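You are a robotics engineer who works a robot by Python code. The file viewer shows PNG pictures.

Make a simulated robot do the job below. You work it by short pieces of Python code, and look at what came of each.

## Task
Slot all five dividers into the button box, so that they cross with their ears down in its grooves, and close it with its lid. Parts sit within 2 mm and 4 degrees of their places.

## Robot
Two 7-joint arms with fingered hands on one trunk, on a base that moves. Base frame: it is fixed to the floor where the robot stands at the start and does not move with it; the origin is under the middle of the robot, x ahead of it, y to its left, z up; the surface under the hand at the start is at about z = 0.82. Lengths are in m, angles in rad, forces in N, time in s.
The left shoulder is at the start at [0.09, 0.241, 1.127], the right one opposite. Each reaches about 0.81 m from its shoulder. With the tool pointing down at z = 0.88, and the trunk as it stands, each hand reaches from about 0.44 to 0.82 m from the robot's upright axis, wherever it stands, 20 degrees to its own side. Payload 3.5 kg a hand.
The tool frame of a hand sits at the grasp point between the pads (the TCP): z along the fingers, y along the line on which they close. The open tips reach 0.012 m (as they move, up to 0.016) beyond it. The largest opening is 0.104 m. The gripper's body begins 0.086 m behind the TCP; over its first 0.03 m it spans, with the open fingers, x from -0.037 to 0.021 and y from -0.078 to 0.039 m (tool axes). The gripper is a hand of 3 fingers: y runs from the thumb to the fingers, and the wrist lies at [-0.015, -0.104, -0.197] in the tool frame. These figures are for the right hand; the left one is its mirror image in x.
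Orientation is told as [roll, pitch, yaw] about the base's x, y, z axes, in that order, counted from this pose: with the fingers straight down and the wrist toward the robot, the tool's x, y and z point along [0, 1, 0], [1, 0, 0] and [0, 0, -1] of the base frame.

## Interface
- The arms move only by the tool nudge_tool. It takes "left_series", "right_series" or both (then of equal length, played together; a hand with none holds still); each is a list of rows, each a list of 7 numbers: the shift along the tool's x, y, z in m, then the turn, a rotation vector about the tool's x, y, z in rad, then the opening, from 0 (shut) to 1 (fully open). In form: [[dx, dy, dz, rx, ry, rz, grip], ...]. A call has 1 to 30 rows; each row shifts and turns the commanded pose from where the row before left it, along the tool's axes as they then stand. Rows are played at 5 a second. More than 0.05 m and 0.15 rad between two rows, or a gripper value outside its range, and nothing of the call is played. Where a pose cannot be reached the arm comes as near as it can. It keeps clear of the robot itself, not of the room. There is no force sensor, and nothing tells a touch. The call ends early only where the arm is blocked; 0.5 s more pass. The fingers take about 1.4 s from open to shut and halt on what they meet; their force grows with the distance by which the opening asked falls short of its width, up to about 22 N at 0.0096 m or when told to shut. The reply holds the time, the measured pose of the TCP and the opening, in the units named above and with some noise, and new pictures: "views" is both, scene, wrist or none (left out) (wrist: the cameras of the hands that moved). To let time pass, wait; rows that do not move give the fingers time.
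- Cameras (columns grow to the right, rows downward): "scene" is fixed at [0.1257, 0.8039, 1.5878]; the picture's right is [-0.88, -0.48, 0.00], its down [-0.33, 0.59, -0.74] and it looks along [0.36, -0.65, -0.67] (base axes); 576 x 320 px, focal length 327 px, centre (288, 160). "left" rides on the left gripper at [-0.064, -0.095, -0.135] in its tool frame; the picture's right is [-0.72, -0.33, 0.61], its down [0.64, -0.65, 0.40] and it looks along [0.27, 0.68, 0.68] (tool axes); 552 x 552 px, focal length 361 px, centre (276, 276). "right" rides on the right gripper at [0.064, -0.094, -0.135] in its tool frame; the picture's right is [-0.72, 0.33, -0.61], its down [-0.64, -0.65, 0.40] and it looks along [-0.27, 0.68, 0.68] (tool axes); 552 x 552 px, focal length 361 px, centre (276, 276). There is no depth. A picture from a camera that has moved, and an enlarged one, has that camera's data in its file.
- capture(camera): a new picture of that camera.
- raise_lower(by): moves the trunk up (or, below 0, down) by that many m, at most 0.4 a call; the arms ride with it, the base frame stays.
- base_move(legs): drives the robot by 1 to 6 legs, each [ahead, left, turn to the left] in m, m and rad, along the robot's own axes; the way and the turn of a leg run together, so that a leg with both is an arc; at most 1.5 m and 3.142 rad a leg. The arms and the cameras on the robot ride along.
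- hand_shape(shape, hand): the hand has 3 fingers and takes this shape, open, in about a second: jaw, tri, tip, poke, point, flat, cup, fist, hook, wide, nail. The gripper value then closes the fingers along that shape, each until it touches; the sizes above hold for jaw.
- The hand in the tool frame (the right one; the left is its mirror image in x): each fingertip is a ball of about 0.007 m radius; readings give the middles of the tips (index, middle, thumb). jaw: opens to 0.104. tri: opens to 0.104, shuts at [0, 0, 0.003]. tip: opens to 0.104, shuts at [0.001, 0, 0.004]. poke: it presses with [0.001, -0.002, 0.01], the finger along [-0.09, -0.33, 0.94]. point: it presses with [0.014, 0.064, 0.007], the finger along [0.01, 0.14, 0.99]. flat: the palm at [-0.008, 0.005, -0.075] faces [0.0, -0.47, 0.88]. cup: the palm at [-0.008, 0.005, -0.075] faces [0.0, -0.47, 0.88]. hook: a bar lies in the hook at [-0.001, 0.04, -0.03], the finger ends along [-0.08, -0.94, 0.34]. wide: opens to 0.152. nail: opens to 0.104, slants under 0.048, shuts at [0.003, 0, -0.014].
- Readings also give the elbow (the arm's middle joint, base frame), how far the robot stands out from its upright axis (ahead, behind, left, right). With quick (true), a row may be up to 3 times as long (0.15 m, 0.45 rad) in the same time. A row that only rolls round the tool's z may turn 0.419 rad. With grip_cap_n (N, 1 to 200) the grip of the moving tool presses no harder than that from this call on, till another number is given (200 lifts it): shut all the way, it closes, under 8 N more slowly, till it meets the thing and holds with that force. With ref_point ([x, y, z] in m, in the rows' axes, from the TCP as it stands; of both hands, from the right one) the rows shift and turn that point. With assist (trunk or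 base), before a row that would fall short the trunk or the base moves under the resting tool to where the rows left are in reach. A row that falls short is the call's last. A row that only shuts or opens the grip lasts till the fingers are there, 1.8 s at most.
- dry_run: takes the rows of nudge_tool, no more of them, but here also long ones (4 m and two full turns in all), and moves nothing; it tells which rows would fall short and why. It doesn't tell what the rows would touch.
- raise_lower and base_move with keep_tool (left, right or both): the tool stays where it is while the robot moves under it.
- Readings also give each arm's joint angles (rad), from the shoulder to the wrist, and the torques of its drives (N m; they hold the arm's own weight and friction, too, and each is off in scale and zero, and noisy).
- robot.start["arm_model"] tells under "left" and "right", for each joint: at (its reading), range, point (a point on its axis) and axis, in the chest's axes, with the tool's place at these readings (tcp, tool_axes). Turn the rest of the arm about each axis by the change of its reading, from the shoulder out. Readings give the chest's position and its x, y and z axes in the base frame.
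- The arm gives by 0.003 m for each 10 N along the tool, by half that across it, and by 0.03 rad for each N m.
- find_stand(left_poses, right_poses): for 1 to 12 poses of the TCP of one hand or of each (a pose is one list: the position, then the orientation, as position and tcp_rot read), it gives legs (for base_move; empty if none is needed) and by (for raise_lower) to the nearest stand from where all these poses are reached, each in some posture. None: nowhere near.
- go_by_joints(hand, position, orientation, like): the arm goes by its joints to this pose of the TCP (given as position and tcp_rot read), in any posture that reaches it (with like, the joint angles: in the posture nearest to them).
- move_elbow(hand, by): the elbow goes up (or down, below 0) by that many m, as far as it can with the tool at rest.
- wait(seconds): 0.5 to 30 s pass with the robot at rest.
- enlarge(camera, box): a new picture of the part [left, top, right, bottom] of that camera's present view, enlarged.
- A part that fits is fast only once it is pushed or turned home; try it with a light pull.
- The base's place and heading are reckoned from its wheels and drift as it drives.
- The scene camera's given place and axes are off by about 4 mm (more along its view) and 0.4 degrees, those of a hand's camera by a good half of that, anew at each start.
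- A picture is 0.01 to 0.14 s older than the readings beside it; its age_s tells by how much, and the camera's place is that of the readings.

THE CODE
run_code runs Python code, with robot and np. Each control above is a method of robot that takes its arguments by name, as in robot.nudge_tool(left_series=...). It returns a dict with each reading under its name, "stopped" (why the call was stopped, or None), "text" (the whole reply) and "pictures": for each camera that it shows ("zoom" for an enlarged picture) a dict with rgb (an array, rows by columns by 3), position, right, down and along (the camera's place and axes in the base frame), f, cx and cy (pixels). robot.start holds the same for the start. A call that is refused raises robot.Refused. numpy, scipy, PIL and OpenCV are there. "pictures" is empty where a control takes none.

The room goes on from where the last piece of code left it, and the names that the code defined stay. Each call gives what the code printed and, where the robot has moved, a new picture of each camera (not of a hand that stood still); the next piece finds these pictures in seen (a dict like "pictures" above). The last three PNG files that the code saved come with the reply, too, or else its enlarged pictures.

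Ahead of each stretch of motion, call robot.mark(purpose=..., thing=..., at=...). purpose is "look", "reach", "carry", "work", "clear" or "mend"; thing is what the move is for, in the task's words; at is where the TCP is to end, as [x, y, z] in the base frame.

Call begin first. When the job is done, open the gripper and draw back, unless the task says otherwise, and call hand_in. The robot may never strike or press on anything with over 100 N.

Request:
begin()

```text
The code runs in /workdir/runs/start0.
clock: 0.0
left_position: [0.5052, 0.2602, 1.1541]
left_tcp_rot: [0.0, -0.001, -0.001]
left_gripper_width: 0.1037
left_shape: jaw
left_fingertips: [[-0.0065, 0.0578, 0.0029], [0.0117, 0.059, 0.0043], [0.0, -0.0589, 0.0021]]
left_joint angles: [1.761, 0.808, -0.724, 1.902, 1.237, -2.011, 0.831]
left_joint torques: [11.66, -0.22, 3.75, -0.46, -0.58, 0.28, 0.08]
left_elbow: [0.3109, 0.4445, 1.147]
right_position: [0.5622, -0.1708, 1.0684]
right_tcp_rot: [0.0, 0.0, -0.001]
right_gripper_width: 0.1033
right_shape: jaw
right_fingertips: [[0.0058, 0.0581, 0.0036], [-0.0114, 0.0591, 0.004], [-0.0004, -0.0592, 0.0023]]
right_joint angles: [1.478, 0.466, -0.672, 1.845, 0.805, -2.011, 0.812]
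right_joint torques: [13.0, -0.07, 4.32, 2.36, -0.17, 0.2, 0.21]
right_elbow: [0.3649, -0.358, 1.068]
trunk travel left (down, up): [-0.225, 0.529]
robot x, y, heading: [0.0016, -0.0007, 0.002]
stands out: [0.637, 0.24, 0.523, 0.433]
chest position: [0.0708, -0.0, 1.1323]
chest axes: [[0.9807, 0.0, -0.1953], [0.0, 1.0, 0.0], [0.1953, 0.0, 0.9807]]
at 0 s; pictures: scene, right, left
```

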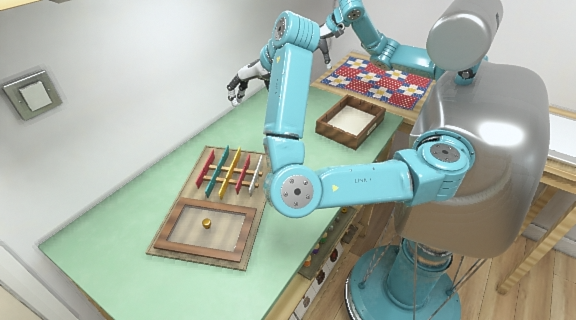

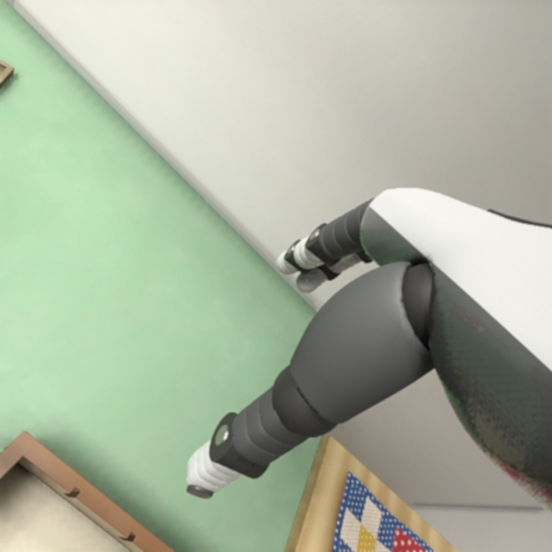

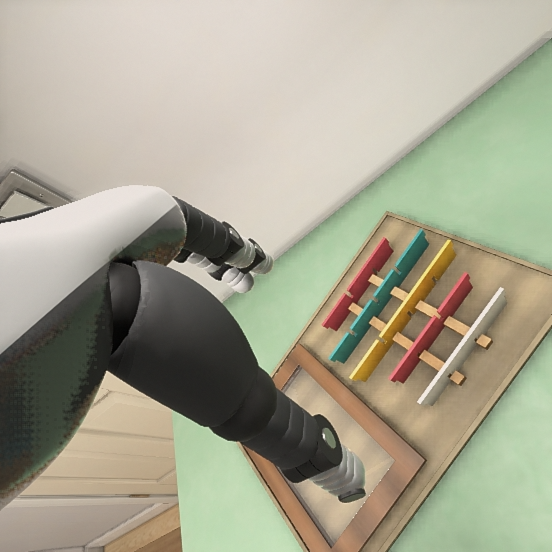

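```python
from PIL import Image
import json
print(robot.start.keys())
print(robot.start['arm_model'])
for k,v in robot.start['pictures'].items():
    print(k,{a:b for a,b in v.items() if a!='rgb'})
r1=robot.enlarge(camera='scene',box=[305,85,395,155])
r2=robot.enlarge(camera='scene',box=[180,135,280,215])
r3=robot.enlarge(camera='left',box=[310,210,520,420])
print(r1['text'])
print({a:b for a,b in r1['pictures']['zoom'].items() if a!='rgb'}, r1['pictures']['zoom']['rgb'].shape)
```

```text
dict_keys(['stopped', 'text', 'clock', 'left_position', 'left_tcp_rot', 'left_gripper_width', 'left_shape', 'left_fingertips', 'left_joint angles', 'left_joint torques', 'left_elbow', 'right_position', 'right_tcp_rot', 'right_gripper_width', 'right_shape', 'right_fingertips', 'right_joint angles', 'right_joint torques', 'right_elbow', 'trunk travel left (down, up)', 'robot x, y, heading', 'stands out', 'chest position', 'chest axes', 'pictures', 'arm_model'])
{'left': {'at': [1.76139, 0.80879, -0.72344, 1.90276, 1.23726, -2.0101, 0.83008], 'range': [[-1.15192, 2.96706], [-0.40143, 2.56563], [-2.56563, 2.56563], [0.03491, 2.51327], [-2.86234, 2.86234], [-2.00713, 2.00713], [-3.00197, 3.00197]], 'point': [[0.02, 0.1735, 0.0], [0.02, 0.2405, 0.0], [0.0813, 0.306, 0.0118], [0.2339, 0.4456, 0.0632], [0.2633, 0.4014, 0.1403], [0.2802, 0.275, 0.2802], [0.3213, 0.275, 0.2436]], 'axis': [[0.0, -1.0, 0.0], [-0.1895, 0.0, 0.9819], [-0.6779, -0.7234, -0.1308], [0.6578, -0.5175, -0.5472], [-0.0893, 0.6678, -0.7389], [-0.4913, -0.6749, -0.5506], [-0.7462, 0.0, 0.6658]], 'slides': [False, False, False, False, False, False, False], 'tcp': [0.4212, 0.2599, 0.1072], 'tool_axes': [[0.0, 1.0, 0.0], [0.9808, 0.0, 0.1953], [0.1953, 0.0, -0.9808]]}, 'right': {'at': [1.47794, 0.46565, -0.67195, 1.84446, 0.80495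, -2.0101, 0.8114], 'range': [[-1.15192, 2.96706], [-0.40143, 2.56563], [-2.56563, 2.56563], [0.03491, 2.51327], [-2.86234, 2.86234], [-2.00713, 2.00713], [-3.00197, 3.00197]], 'point': [[0.02, -0.1735, 0.0], [0.02, -0.2405, 0.0], [0.1005, -0.2811, -0.0075], [0.2984, -0.36, -0.0033], [0.3344, -0.3095, 0.0668], [0.3529, -0.1852, 0.2084], [0.3939, -0.1852, 0.1717]], 'axis': [[0.0, -1.0, 0.0], [-0.0927, 0.0, -0.9957], [0.8897, -0.449, -0.0829], [-0.2921, -0.6993, 0.6524], [0.0973, 0.6569, 0.7477], [0.4832, -0.6879, 0.5415], [0.7461, 0.0, -0.6659]], 'slides': [False, False, False, False, False, False, False], 'tcp': [0.4938, -0.1701, 0.0353], 'tool_axes': [[-0.0005, 1.0, -0.0006], [0.9808, 0.0006, 0.1951], [0.1951, -0.0005, -0.9808]]}}
scene {'position': array([0.1257, 0.8039, 1.5878]), 'right': array([-0.8762, -0.482 ,  0.    ]), 'down': array([-0.3252,  0.5911, -0.7382]), 'along': array([ 0.3558, -0.6468, -0.6746]), 'f': 327.4, 'cx': 288.0, 'cy': 160.0, 'age_s': 0.05}
right {'position': array([ 0.4672, -0.1051,  1.2043]), 'right': array([ 0.3275, -0.7185,  0.6136]), 'down': array([-0.6528, -0.6416, -0.4029]), 'along': array([ 0.6831, -0.2686, -0.6791]), 'f': 360.9, 'cx': 276.0, 'cy': 276.0, 'age_s': 0.026}
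left {'position': array([0.407, 0.196, 1.287]), 'right': array([-0.3268, -0.7182, -0.6144]), 'down': array([-0.6529,  0.6416, -0.4027]), 'along': array([ 0.6833,  0.2696, -0.6785]), 'f': 360.9, 'cx': 276.0, 'cy': 276.0, 'age_s': 0.026}
4.57 times; it has an f, cx and cy of its own
{'position': array([0.1257, 0.8039, 1.5878]), 'right': array([-0.8762, -0.482 ,  0.    ]), 'down': array([-0.3252,  0.5911, -0.7382]), 'along': array([ 0.3558, -0.6468, -0.6746]), 'f': 1496.7, 'cx': 4.6, 'cy': 342.9, 'age_s': 0.05} (320, 576, 3)
at 0 s; pictures: 002_zoom.png, 003_zoom.png, 004_zoom.png
```

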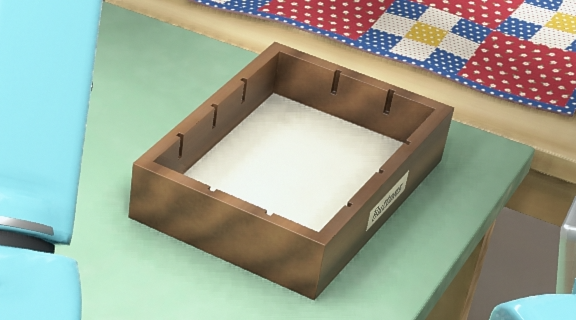

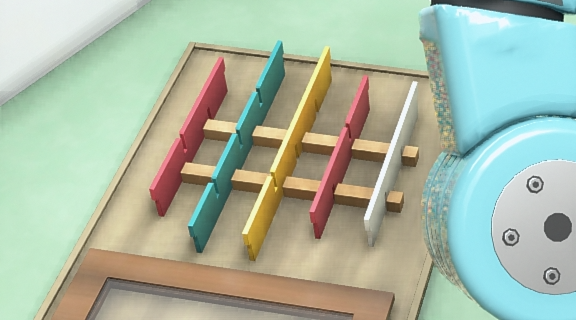

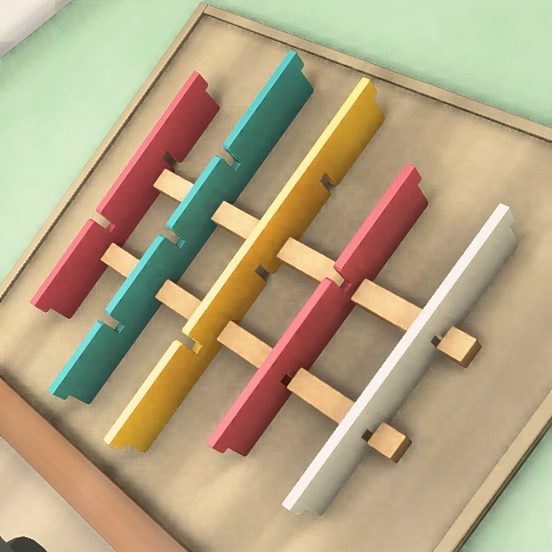

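```python
import cv2, pickle, os
def cam(p): return {k:(np.array(v) if k in('position','right','down','along') else v) for k,v in p.items()}
Z={}
def zoom(name,camera,box,scale=1,save=True):
    r=robot.enlarge(camera=camera,box=box)
    p=cam(r['pictures']['zoom']); Z[name]=p
    im=Image.fromarray(p['rgb'])
    if scale!=1: im=im.resize((int(im.width*scale),int(im.height*scale)),Image.BICUBIC)
    if save: im.save(name+'.png')
    return p
def ray(p,u,v):
    d=p['along']+p['right']*(u-p['cx'])/p['f']+p['down']*(v-p['cy'])/p['f']
    return d/np.linalg.norm(d)
def onz(p,u,v,z):
    d=ray(p,u,v); return p['position']+d*(z-p['position'][2])/d[2]
def proj(p,X):
    X=np.asarray(X,float)-p['position']
    M=np.linalg.inv(np.array([p['right'],p['down'],p['along']]).T)
    q=X@M.T
    return np.stack([p['cx']+p['f']*q[...,0]/q[...,2],p['cy']+p['f']*q[...,1]/q[...,2]],-1)
def tri(obs):
    A=np.zeros((3,3));b=np.zeros(3)
    for p,u,v in obs:
        d=ray(p,u,v);P=np.eye(3)-np.outer(d,d);A+=P;b+=P@p['position']
    X=np.linalg.solve(A,b)
    return X,[np.round(proj(p,X)-[u,v],1) for p,u,v in obs]
Z['box0']=cam(r1['pictures']['zoom']);Z['rack0']=cam(r2['pictures']['zoom']);Z['rackL0']=cam(r3['pictures']['zoom'])
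zoom('a','left',[315,225,415,325],2)
zoom('b','left',[315,300,415,400],2)
zoom('c','left',[385,225,485,325],2)
print(os.getcwd())
```

```text
/workdir/runs/start0
at 0 s; pictures: a.png, b.png, c.png
```

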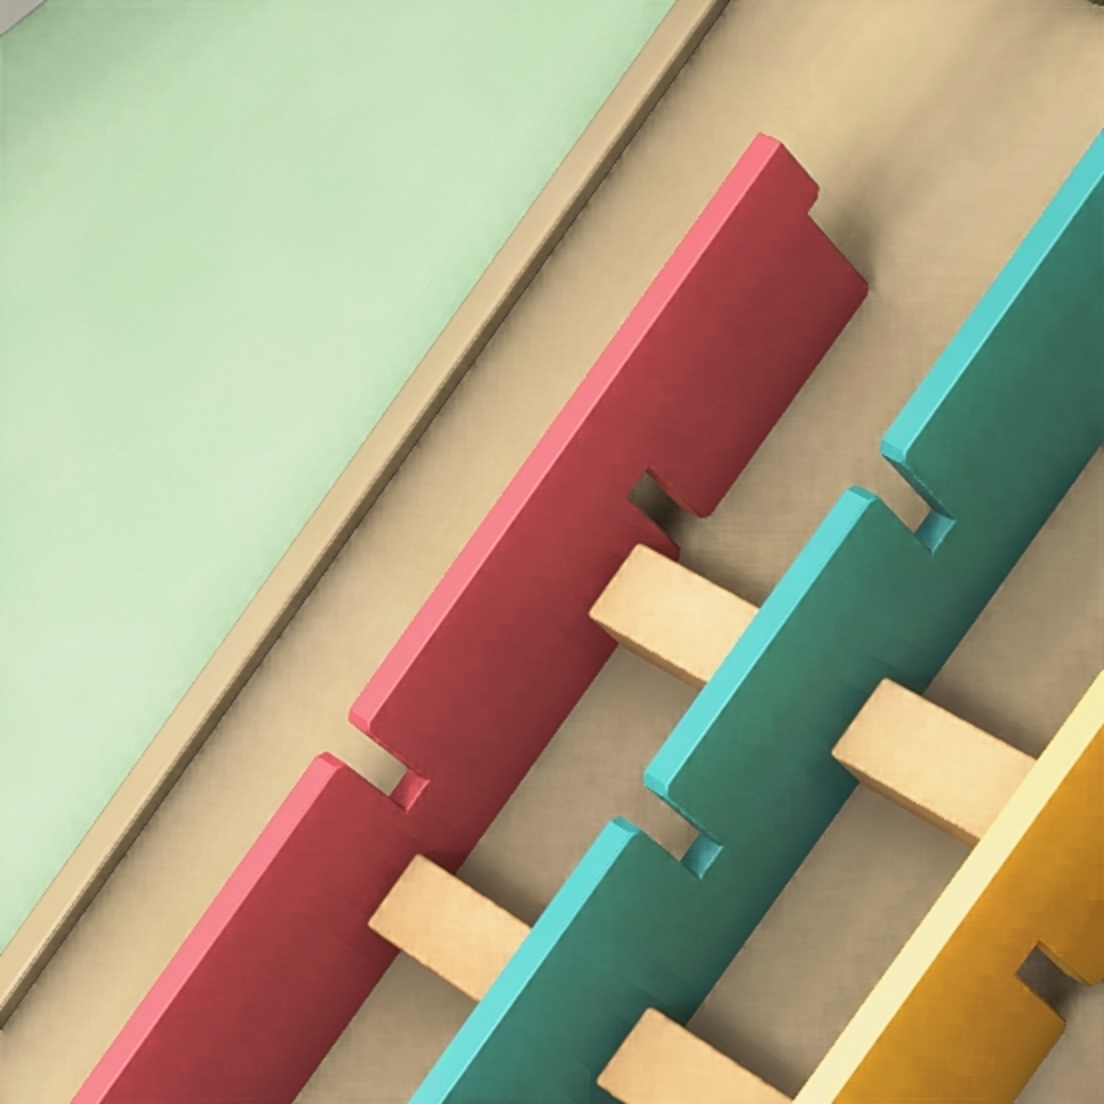

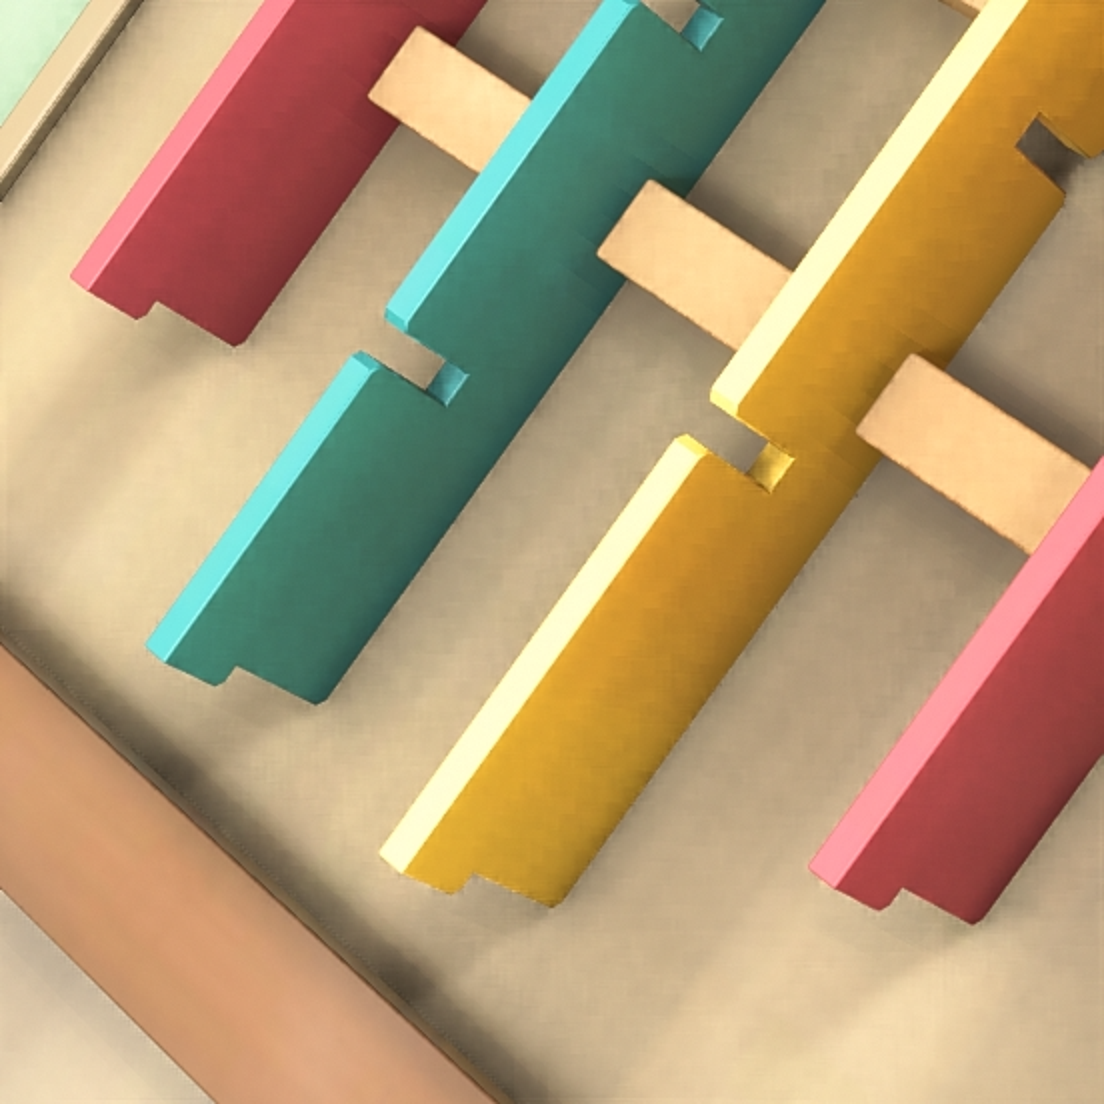

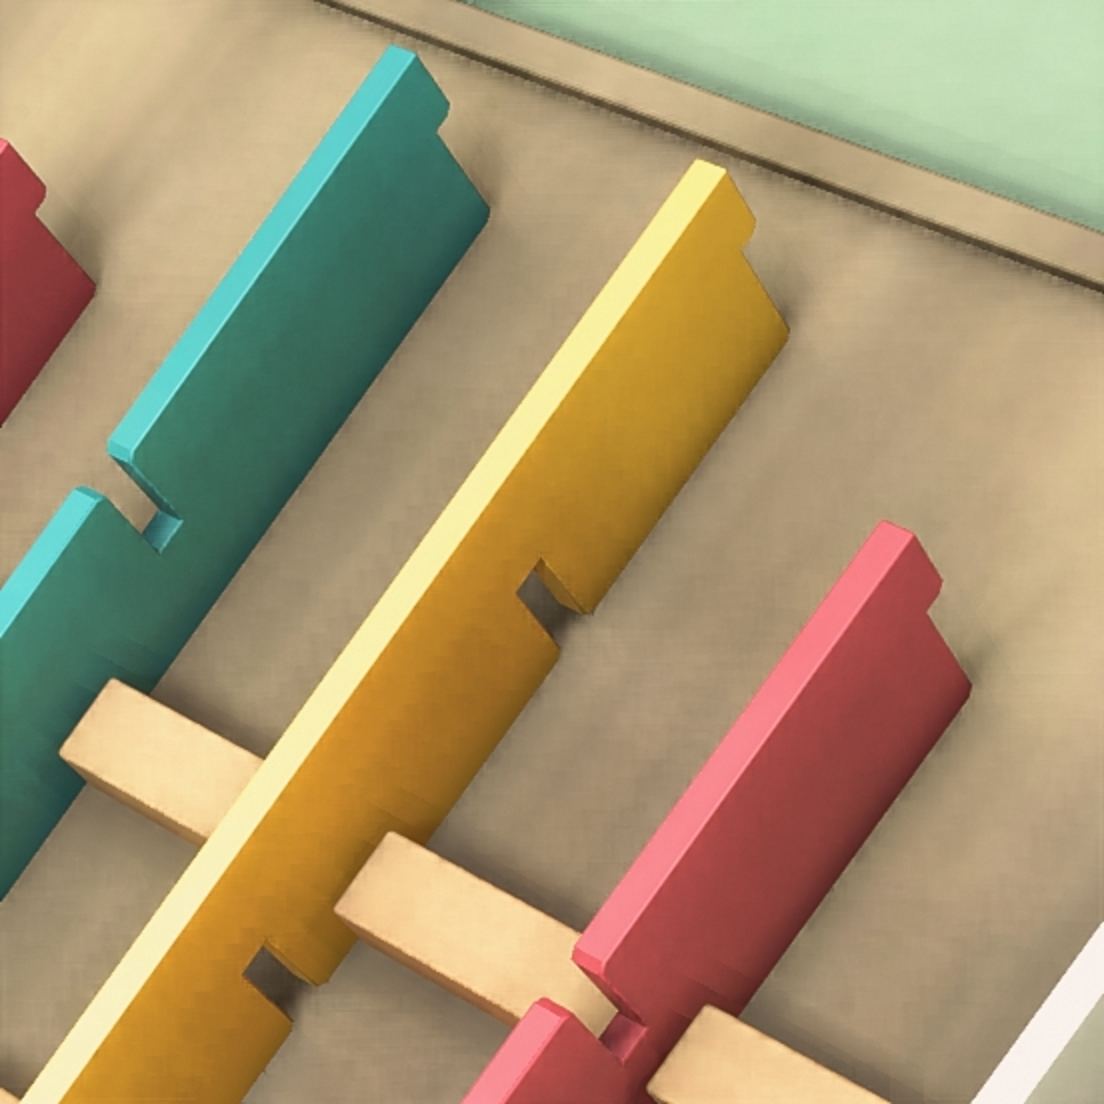

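```python
zoom('d','left',[385,315,485,415],2)
zoom('e','left',[420,275,520,375],2)
zoom('f','scene',[182,144,278,198],2.5)
```

```text
at 0 s; pictures: d.png, e.png, f.png
```

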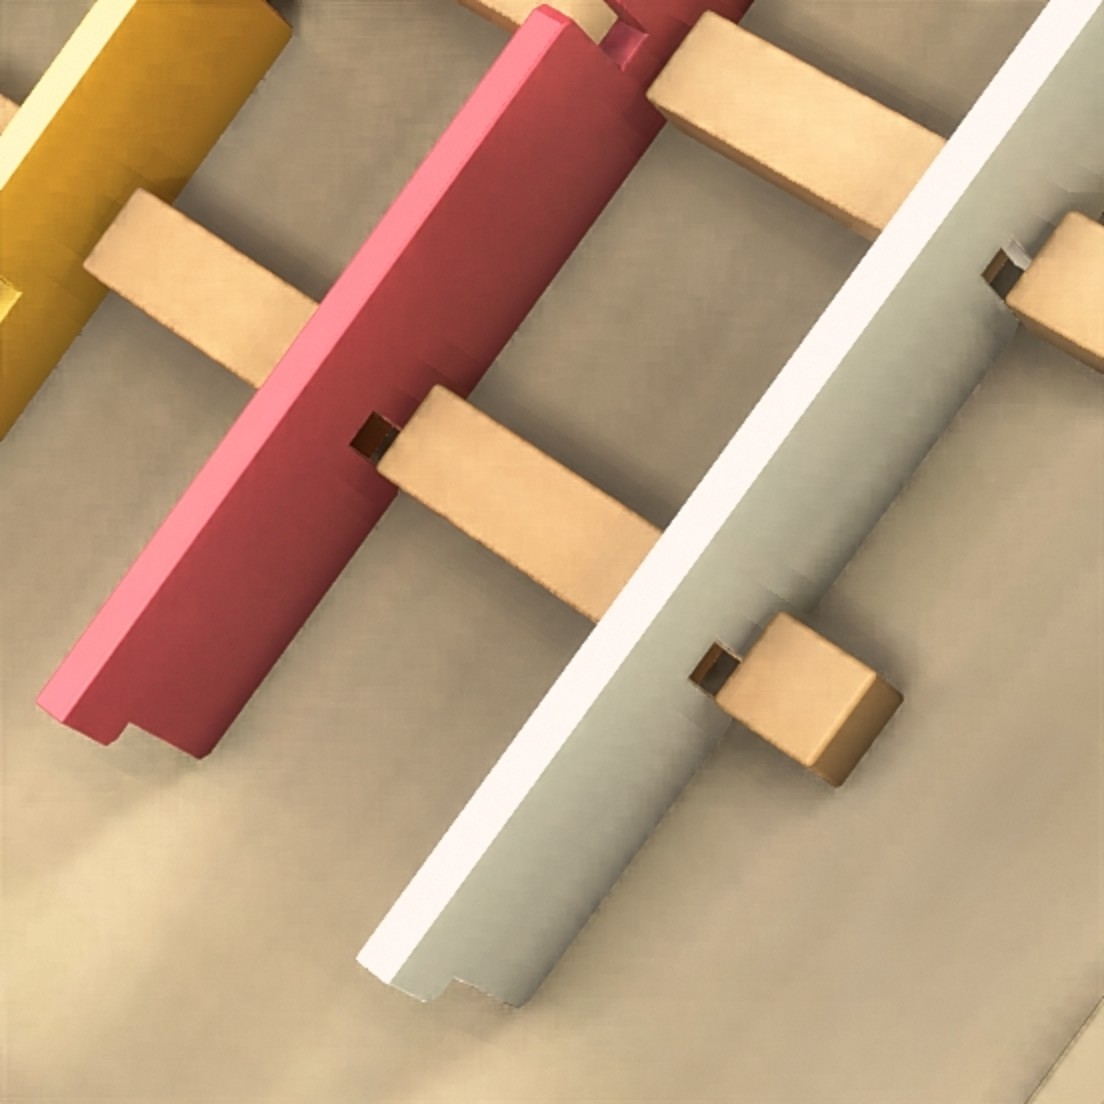

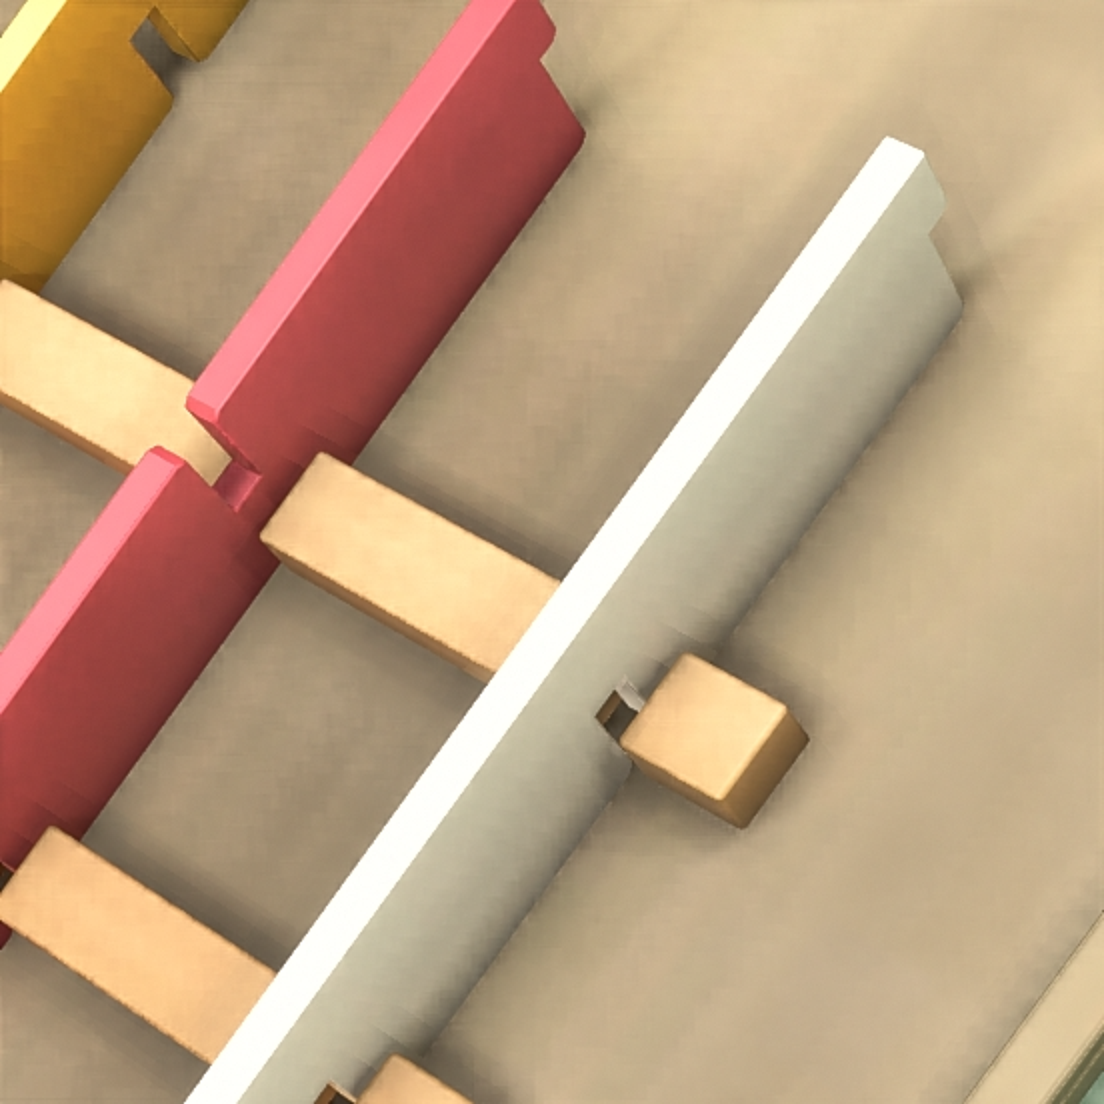

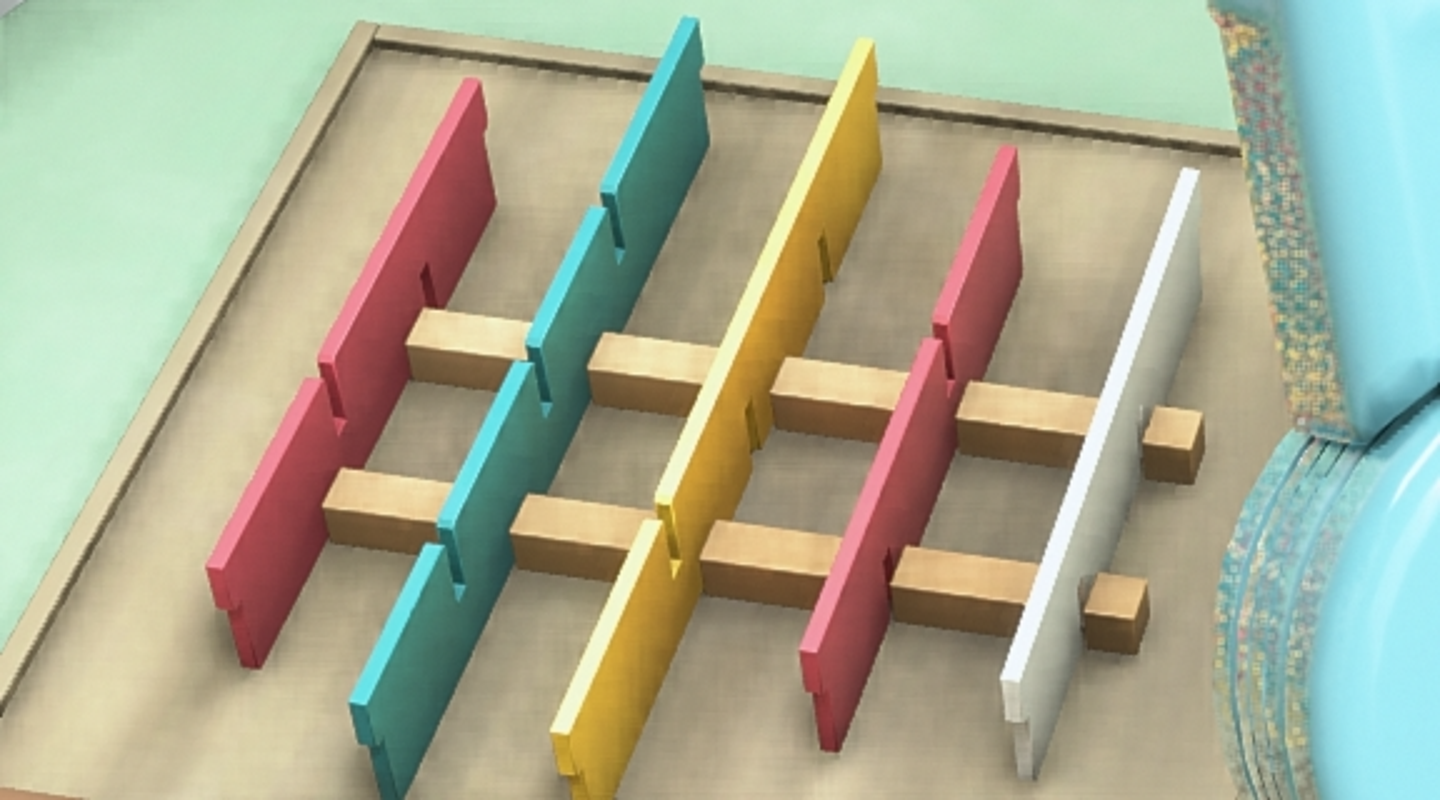

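```python
zoom('g','scene',[305,94,401,152],2.5)
zoom('h','scene',[140,190,270,275],2.5)
zoom('i','right',[0,400,152,552],2)
```

```text
at 0 s; pictures: g.png, h.png, i.png
```

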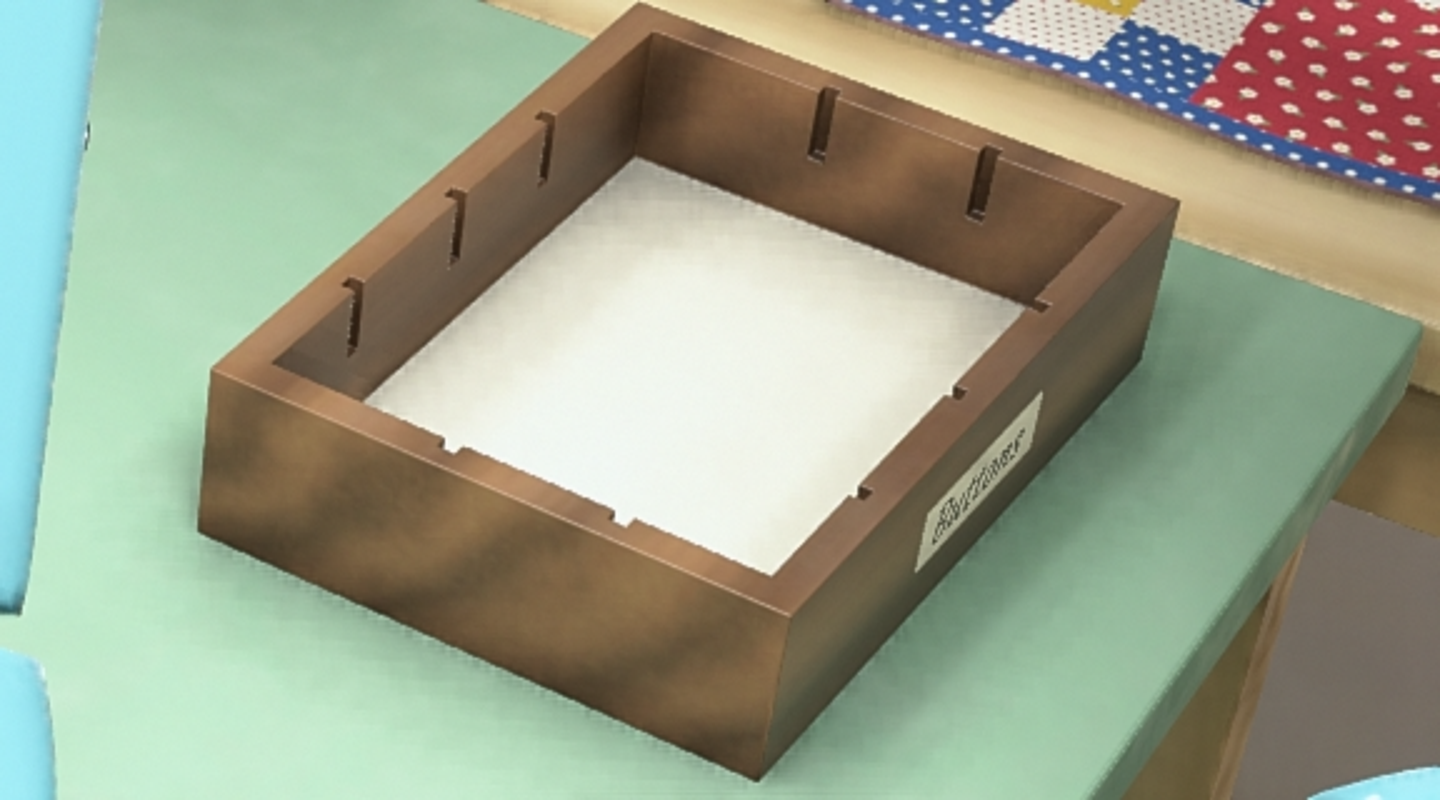

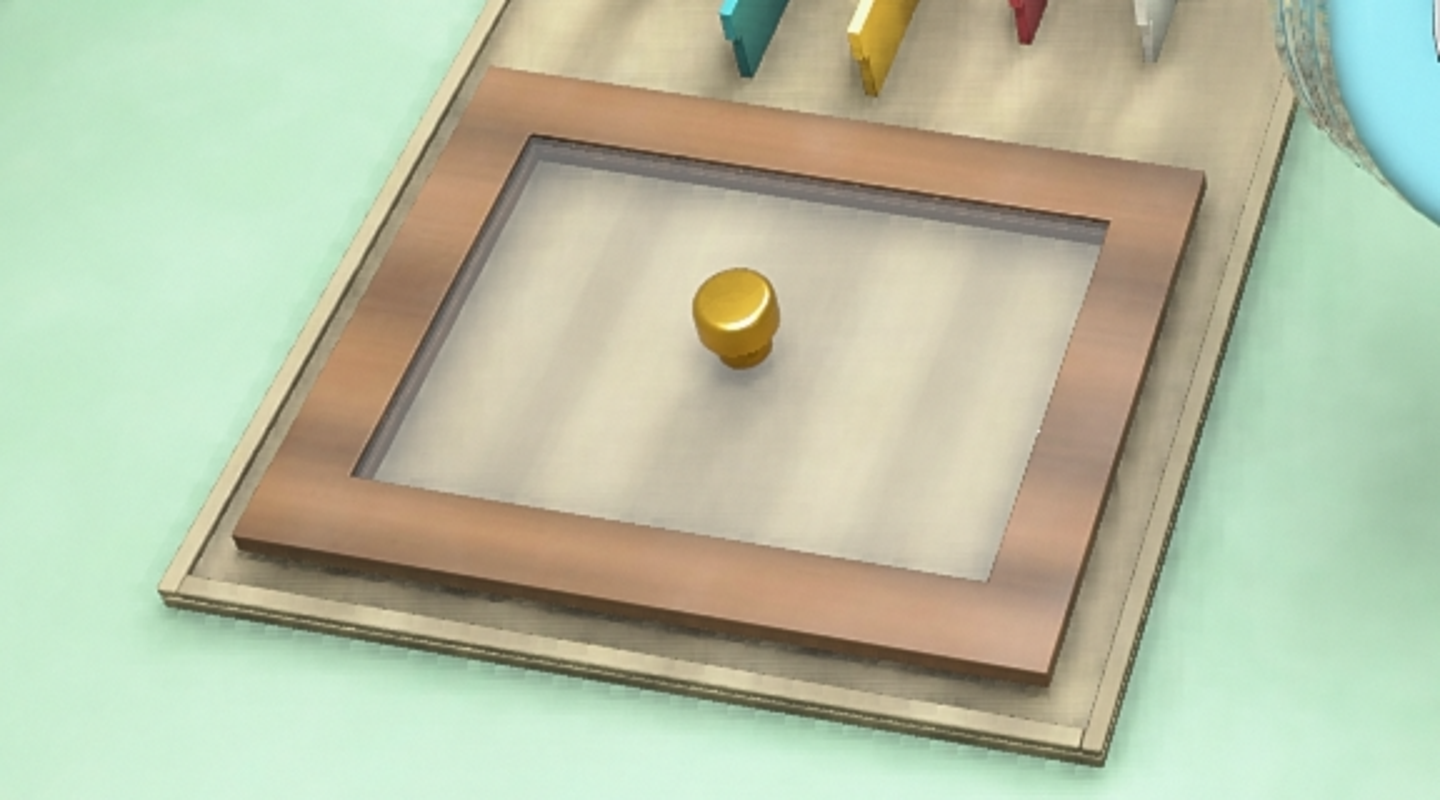

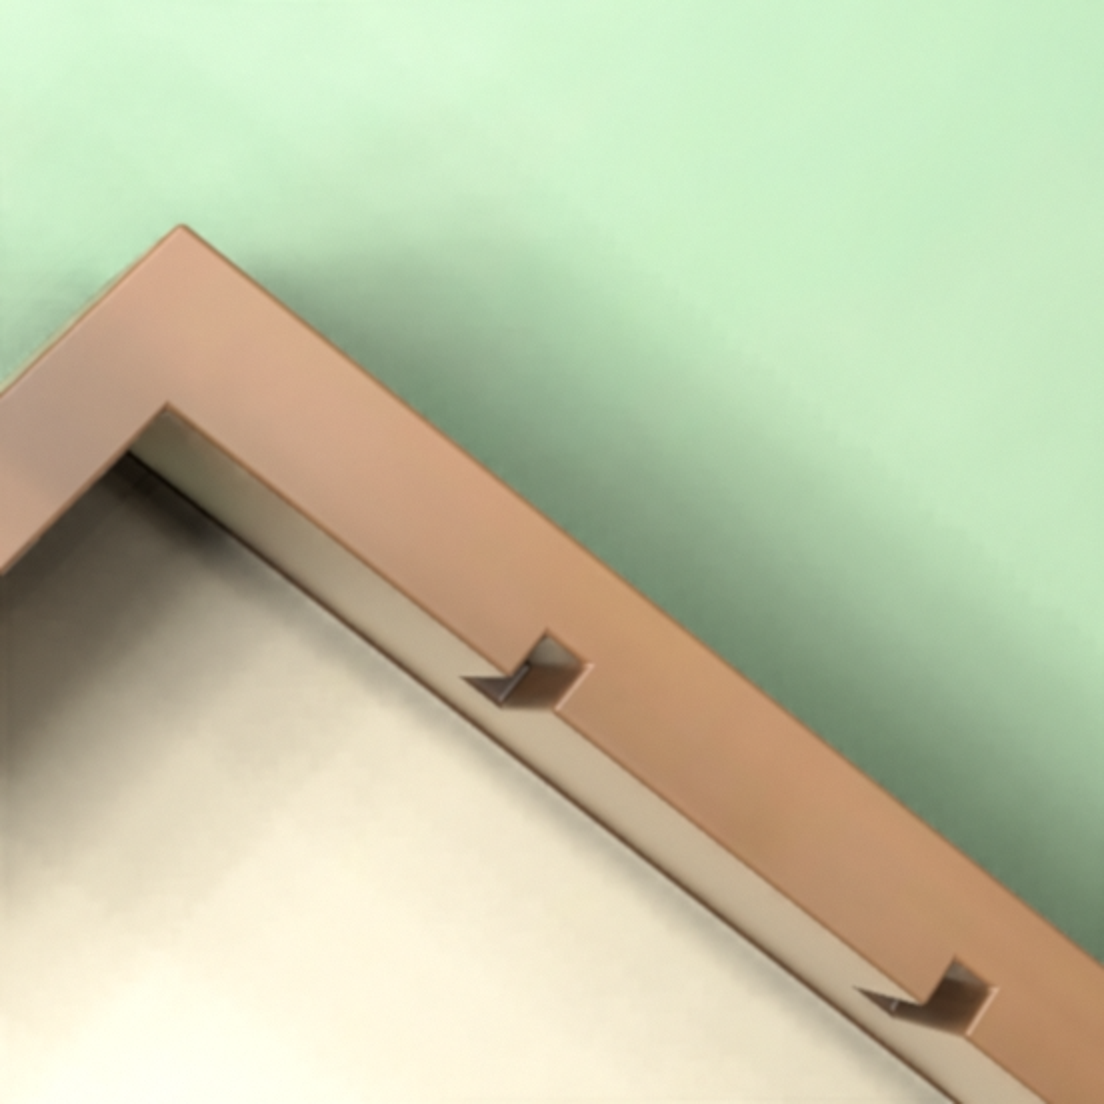

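```python
np.set_printoptions(precision=4,suppress=True,linewidth=150)
def o(n,u,v,s): return (Z[n],u/s,v/s)
pts={
'red1 far top near':[o('a',779,140,2),o('f',481,81,2.5)],
'red1 far top far':[o('a',762,132,2),o('f',465,78,2.5)],
'red1 near top near':[o('b',90,290,2),o('f',224,571,2.5)],
'red1 near bot':[o('b',236,347,2),o('f',259,668,2.5)],
'red1 far bot':[o('a',868,288,2),o('f',497,203,2.5)],
'teal far top':[o('c',414,53,2),o('f',699,19,2.5)],
'teal near top':[o('b',166,661,2),o('f',367,707,2.5)],
'teal far bot':[o('c',490,212,2),o('f',710,143,2.5)],
'yel far top':[o('c',725,168,2),o('f',874,41,2.5)],
'yel near top':[o('b',404,873,2),o('f',569,736,2.5)],
'red2 far top':[o('c',912,532,2),o('f',1018,149,2.5)],
'red2 near top':[o('d',64,723,2),o('f',818,655,2.5)],
'red2 near bot':[o('d',203,759,2),o('f',838,751,2.5)],
'white far top':[o('e',923,152,2),o('f',1199,171,2.5)],
'white near top':[o('d',388,984,2),o('f',1020,683,2.5)],
'box outer':[o('i',181,225,2),o('g',212,369,2.5)],
'box inner':[o('i',167,403,2),o('g',272,363,2.5)],
}
for k,v in pts.items(): print(k,*tri(v))
for k,(u,v) in dict(o1=(212,369),o2=(640,2),o3=(1180,201),o4=(790,615),i1=(272,363),i2=(652,32),i3=(1125,206),i4=(772,575),g1a=(349,290),g1b=(362,281),g2a=(453,200),g2b=(466,191),g3a=(543,122),g3b=(555,114),ga=(820,93),gb=(837,99),gc=(980,152),gd=(997,158)).items():
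    print(k,onz(Z['g'],u/2.5,v/2.5,0.876))
for k,(u,v) in dict(b1=(198,530),b2=(760,781),b3=(1141,358)).items():
    print(k,onz(Z['g'],u/2.5,v/2.5,0.82))
for k,(u,v) in dict(l1=(491,66),l2=(1204,171),l3=(1048,673),l4=(234,535)).items():
    print(k,onz(Z['h'],u/2.5,v/2.5,0.838))
```

```text
red1 far top near [0.7473 0.1877 0.8652] [array([-11.2, -10.9]), array([5.3, 4.8])]
red1 far top far [0.7508 0.1886 0.865 ] [array([-12.3, -11.9]), array([5.9, 5.3])]
red1 near top near [0.6972 0.3348 0.8642] [array([-11.4, -11.4]), array([6.5, 5. ])]
red1 near bot [0.6981 0.3314 0.831 ] [array([-12.3, -11.9]), array([7.2, 5.1])]
red1 far bot [0.7453 0.1917 0.8316] [array([-12.4, -11.3]), array([6.1, 4.9])]
teal far top [0.7165 0.1461 0.8659] [array([-12.4, -10.8]), array([5.3, 4.3])]
teal near top [0.6478 0.3496 0.864 ] [array([-12. , -11.8]), array([6.8, 4.5])]
teal far bot [0.7155 0.1498 0.831 ] [array([-12.9, -10.6]), array([5.7, 4.2])]
yel far top [0.6769 0.1326 0.8658] [array([-13.7, -10.5]), array([5.4, 3.7])]
yel near top [0.6078 0.3361 0.864 ] [array([-13.3, -12.6]), array([7.1, 4.1])]
red2 far top [0.6273 0.1475 0.8658] [array([-14.4,  -9.9]), array([5.4, 2.9])]
red2 near top [0.5776 0.2941 0.864 ] [array([-14.3, -12.4]), array([6.7, 3.3])]
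red2 near bot [0.5789 0.2906 0.8308] [array([-15.4, -12.9]), array([7.3, 3.3])]
white far top [0.5875 0.1342 0.8663] [array([-17.2, -10.1]), array([5.7, 2.4])]
white near top [0.5378 0.2806 0.8643] [array([-15.7, -12.9]), array([6.7, 2.6])]
box outer [ 0.5124 -0.1163  0.8774] [array([ 1.2, -2.5]), array([0.7, 0.1])]
box inner [ 0.4995 -0.126   0.8778] [array([ 0.4, -1. ]), array([0.3, 0. ])]
o1 [ 0.5136 -0.118   0.876 ]
o2 [ 0.4812 -0.3499  0.876 ]
o3 [ 0.3088 -0.3229  0.876 ]
o4 [ 0.3411 -0.0923  0.876 ]
i1 [ 0.5006 -0.1283  0.876 ]
i2 [ 0.4719 -0.3357  0.876 ]
i3 [ 0.3216 -0.313   0.876 ]
i4 [ 0.3507 -0.1056  0.876 ]
g1a [ 0.4964 -0.1697  0.876 ]
g1b [ 0.495  -0.1754  0.876 ]
g2a [ 0.4887 -0.2245  0.876 ]
g2b [ 0.4872 -0.2305  0.876 ]
g3a [ 0.4817 -0.2744  0.876 ]
g3b [ 0.4803 -0.2801  0.876 ]
ga [ 0.4169 -0.3278  0.876 ]
gb [ 0.4114 -0.3271  0.876 ]
gc [ 0.3662 -0.32    0.876 ]
gd [ 0.3609 -0.3194  0.876 ]
b1 [ 0.515  -0.1195  0.82  ]
b2 [ 0.3412 -0.0934  0.82  ]
b3 [ 0.3096 -0.3257  0.82  ]
l1 [0.7254 0.3865 0.838 ]
l2 [0.5015 0.3124 0.838 ]
l3 [0.4443 0.478  0.838 ]
l4 [0.6683 0.5525 0.838 ]
at 0 s; pictures: none, as the robot has not moved
```

```python
def onplane(p,u,v,P0,n):
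    d=ray(p,u,v); return p['position']+d*np.dot(P0-p['position'],n)/np.dot(d,n)
def prof(name,A,B,pl):
    A=onz(*o(*A,2),0.865);B=onz(*o(*B,2),0.865)
    e=(B-A);L=np.linalg.norm(e);e/=L;n=np.cross(e,[0,0,1])
    print(name,'A',A,'B',B,'L',round(L,4),'ang',np.degrees(np.arctan2(-e[0],e[1])).round(2),'mid',(A+B)/2)
    for k,q in pl.items():
        X=onplane(*o(*q,2),A,n); print('   ',k,round((X-A)@e*1000,1),round((X[2]-0.865)*1000,1), 'from B',round((L-(X-A)@e)*1000,1))
prof('red1',('a',779,140),('b',90,290),dict(ear1=('a',819,190),ear2=('a',808,213),bot=('a',868,288),dn1=('a',649,467),dn2=('a',627,497),dn3=('a',708,517),up1=('a',429,780),up2=('a',407,812),up3=('a',369,718),up4=('a',343,762),ear3=('b',138,319),ear4=('b',156,302),bot2=('b',236,347)))
prof('teal',('c',414,53),('b',166,661),dict(s1=('a',956,520),s2=('a',934,553),s3=('a',723,847),s4=('a',701,880),s5=('b',469,374),s6=('b',447,406),bot=('c',490,212),bot2=('b',320,705)))
prof('yellow',('c',725,168),('b',404,873),dict(d1=('c',541,559),d2=('c',517,594),d3=('c',267,940),d4=('c',243,974),u1=('b',795,457),u2=('b',771,492),bot=('c',790,328),bot2=('b',553,908)))
prof('red2',('c',912,532),('d',64,723),dict(u1=('e',263,474),u2=('e',238,511),d1=('d',374,409),d2=('d',349,445),bot=('c',972,686),bot2=('d',203,759)))
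prof('white',('e',923,152),('d',388,984),dict(d1=('e',622,677),d2=('e',595,716),d3=('d',716,640),d4=('d',689,679),bot=('e',962,303),bot2=('d',520,1007)))
for a,b in [(('a',762,132),('a',779,140)),(('c',391,45),('c',414,53)),(('e',888,136),('e',923,152)),(('d',356,959),('d',388,984)),(('d',37,703),('d',64,723))]:
    print(np.linalg.norm(onz(*o(*a,2),0.865)-onz(*o(*b,2),0.865)))
for k,(u,v) in dict(o=(181,225),i=(167,403),a=(510,672),b=(547,629),c=(593,665),d=(557,709),e=(921,1000),f=(956,956),g=(998,990),h=(968,1035)).items():
    print(k,onz(Z['i'],u/2,v/2,0.877))
```

```text
red1 A [0.7423 0.1875 0.865 ] B [0.6917 0.3333 0.865 ] L 0.1543 ang 19.17 mid [0.717  0.2604 0.865 ]
    ear1 0.3 -13.3 from B 154.0
    ear2 3.4 -14.2 from B 150.9
    bot 4.0 -35.1 from B 150.3
    dn1 42.2 -17.9 from B 112.2
    dn2 47.1 -17.7 from B 107.3
    dn3 41.5 -35.4 from B 112.9
    up1 92.6 -18.0 from B 61.7
    up2 97.8 -18.1 from B 56.6
    up3 91.1 0.5 from B 63.2
    up4 97.7 -0.4 from B 56.7
    ear3 154.4 -12.2 from B -0.1
    ear4 151.3 -13.3 from B 3.1
    bot2 151.0 -34.0 from B 3.4
teal A [0.7124 0.1459 0.865 ] B [0.6427 0.348  0.865 ] L 0.2138 ang 19.03 mid [0.6776 0.2469 0.865 ]
    s1 59.7 -18.3 from B 154.1
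    s2 64.6 -18.6 from B 149.2
    s3 109.5 -18.3 from B 104.2
    s4 114.4 -18.6 from B 99.3
    s5 164.0 -18.0 from B 49.7
    s6 168.9 -18.2 from B 44.8
    bot 3.7 -34.9 from B 210.0
    bot2 210.3 -34.6 from B 3.5
yellow A [0.673  0.1322 0.865 ] B [0.603  0.3344 0.865 ] L 0.214 ang 19.08 mid [0.638  0.2333 0.865 ]
    d1 45.2 -17.8 from B 168.8
    d2 50.1 -18.0 from B 163.9
    d3 99.7 -17.5 from B 114.2
    d4 104.6 -17.5 from B 109.4
    u1 149.2 -17.8 from B 64.8
    u2 154.2 -18.0 from B 59.8
    bot 3.5 -34.3 from B 210.4
    bot2 210.5 -33.8 from B 3.5
red2 A [0.6239 0.1468 0.865 ] B [0.5733 0.2927 0.865 ] L 0.1544 ang 19.15 mid [0.5986 0.2198 0.865 ]
    u1 56.7 -18.2 from B 97.6
    u2 61.6 -18.5 from B 92.8
    d1 107.7 -17.1 from B 46.7
    d2 112.5 -17.2 from B 41.9
    bot 3.7 -34.8 from B 150.7
    bot2 150.7 -34.0 from B 3.6
white A [0.5844 0.1333 0.865 ] B [0.534  0.2793 0.865 ] L 0.1545 ang 19.05 mid [0.5592 0.2063 0.865 ]
    d1 57.0 -17.4 from B 97.4
    d2 61.8 -17.7 from B 92.7
    d3 107.6 -17.5 from B 46.9
    d4 112.5 -17.8 from B 42.0
    bot 3.7 -33.4 from B 150.8
    bot2 150.7 -33.9 from B 3.8
0.0029337579815269478
0.0032746470571931997
0.0034834654336337754
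0.003794047761591422
0.0036439940096139297
o [ 0.512  -0.1164  0.877 ]
i [ 0.4994 -0.1261  0.877 ]
a [ 0.4942 -0.1679  0.877 ]
b [ 0.4985 -0.1686  0.877 ]
c [ 0.4978 -0.1744  0.877 ]
d [ 0.4934 -0.1738  0.877 ]
e [ 0.4871 -0.2218  0.877 ]
f [ 0.4915 -0.2229  0.877 ]
g [ 0.4907 -0.2288  0.877 ]
h [ 0.4864 -0.2281  0.877 ]
at 0 s; pictures: none, as the robot has not moved
```

```python
S=cam(robot.start['pictures']['scene'])
Image.fromarray(S['rgb']).resize((1728,960),Image.BICUBIC).save('s.png')
for k,(u,v) in dict(farleft=(39,245),near1=(262,318),near2=(300,262),near3=(385,147),nearright=(403,118),farwall=(150,160),fw2=(265,88)).items():
    print(k,onz(S,u,v,0.82))
from scipy.spatial.transform import Rotation as Rot
R0=np.array([[0,1,0],[1,0,0],[0,0,-1.]]).T
def Rrpy(r): return Rot.from_euler('xyz',r).as_matrix()@R0
def Ryaw(deg,tilt=0): return Rot.from_euler('z',deg,degrees=True).as_matrix()@R0@Rot.from_euler('y',tilt,degrees=True).as_matrix()
def rpy(R): return Rot.from_matrix(R@R0.T).as_euler('xyz')
AM=robot.start['arm_model']
def rotax(a,t):
    K=np.array([[0,-a[2],a[1]],[a[2],0,-a[0]],[-a[1],a[0],0]]); return np.eye(3)+np.sin(t)*K+(1-np.cos(t))*K@K
AMn={h:dict(at=np.array(m['at']),P=np.array(m['point']),A=np.array(m['axis'])/np.linalg.norm(m['axis'],axis=1)[:,None],tcp=np.array(m['tcp']),T=np.array(m['tool_axes']).T,rng=np.array(m['range'])) for h,m in AM.items()}
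def fk(h,q):
    m=AMn[h];R=np.eye(3);t=np.zeros(3);Ps=[];As=[]
    for i in range(7):
        Ps.append(R@m['P'][i]+t);As.append(R@m['A'][i])
        Ri=rotax(m['A'][i],q[i]-m['at'][i]); t=t+R@(m['P'][i]-Ri@m['P'][i]); R=R@Ri
    return R@m['tcp']+t,R@m['T'],np.array(Ps),np.array(As)
st=robot.start
Cp=np.array(st['chest position']);CR=np.array(st['chest axes']).T
for h in('left','right'):
    p,R,Ps,As=fk(h,st[h+'_joint angles']); print(h,Cp+CR@p,st[h+'_position'],CR@R, (Ps@CR.T+Cp))
```

```text
farleft [0.9569 0.6915 0.82  ]
near1 [0.3256 0.5631 0.82  ]
near2 [0.3144 0.3962 0.82  ]
near3 [ 0.2555 -0.1635  0.82  ]
nearright [ 0.2445 -0.377   0.82  ]
farwall [0.951 0.299 0.82 ]
fw2 [ 0.8584 -0.3096  0.82  ]
left [0.5049 0.2598 1.1548] [0.5052, 0.2602, 1.1541] [[-0.001   1.     -0.0016]
 [ 1.      0.001   0.    ]
 [ 0.     -0.0016 -1.    ]] [[0.0904 0.1735 1.1284]
 [0.0904 0.2405 1.1284]
 [0.1529 0.306  1.128 ]
 [0.3127 0.4454 1.1485]
 [0.3567 0.4012 1.2183]
 [0.4007 0.2748 1.3522]
 [0.4338 0.2748 1.3082]]
right [ 0.5618 -0.1703  1.0705] [0.5622, -0.1708, 1.0684] [[ 0.0002  1.     -0.0005]
 [ 1.     -0.0002 -0.0009]
 [-0.0009 -0.0005 -1.    ]] [[ 0.0904 -0.1735  1.1284]
 [ 0.0904 -0.2405  1.1284]
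 [ 0.1679 -0.2811  1.1053]
 [ 0.3628 -0.3601  1.0708]
 [ 0.4117 -0.3096  1.1325]
 [ 0.4575 -0.1852  1.2678]
 [ 0.4905 -0.1853  1.2238]]
at 0 s; pictures: s.png
```

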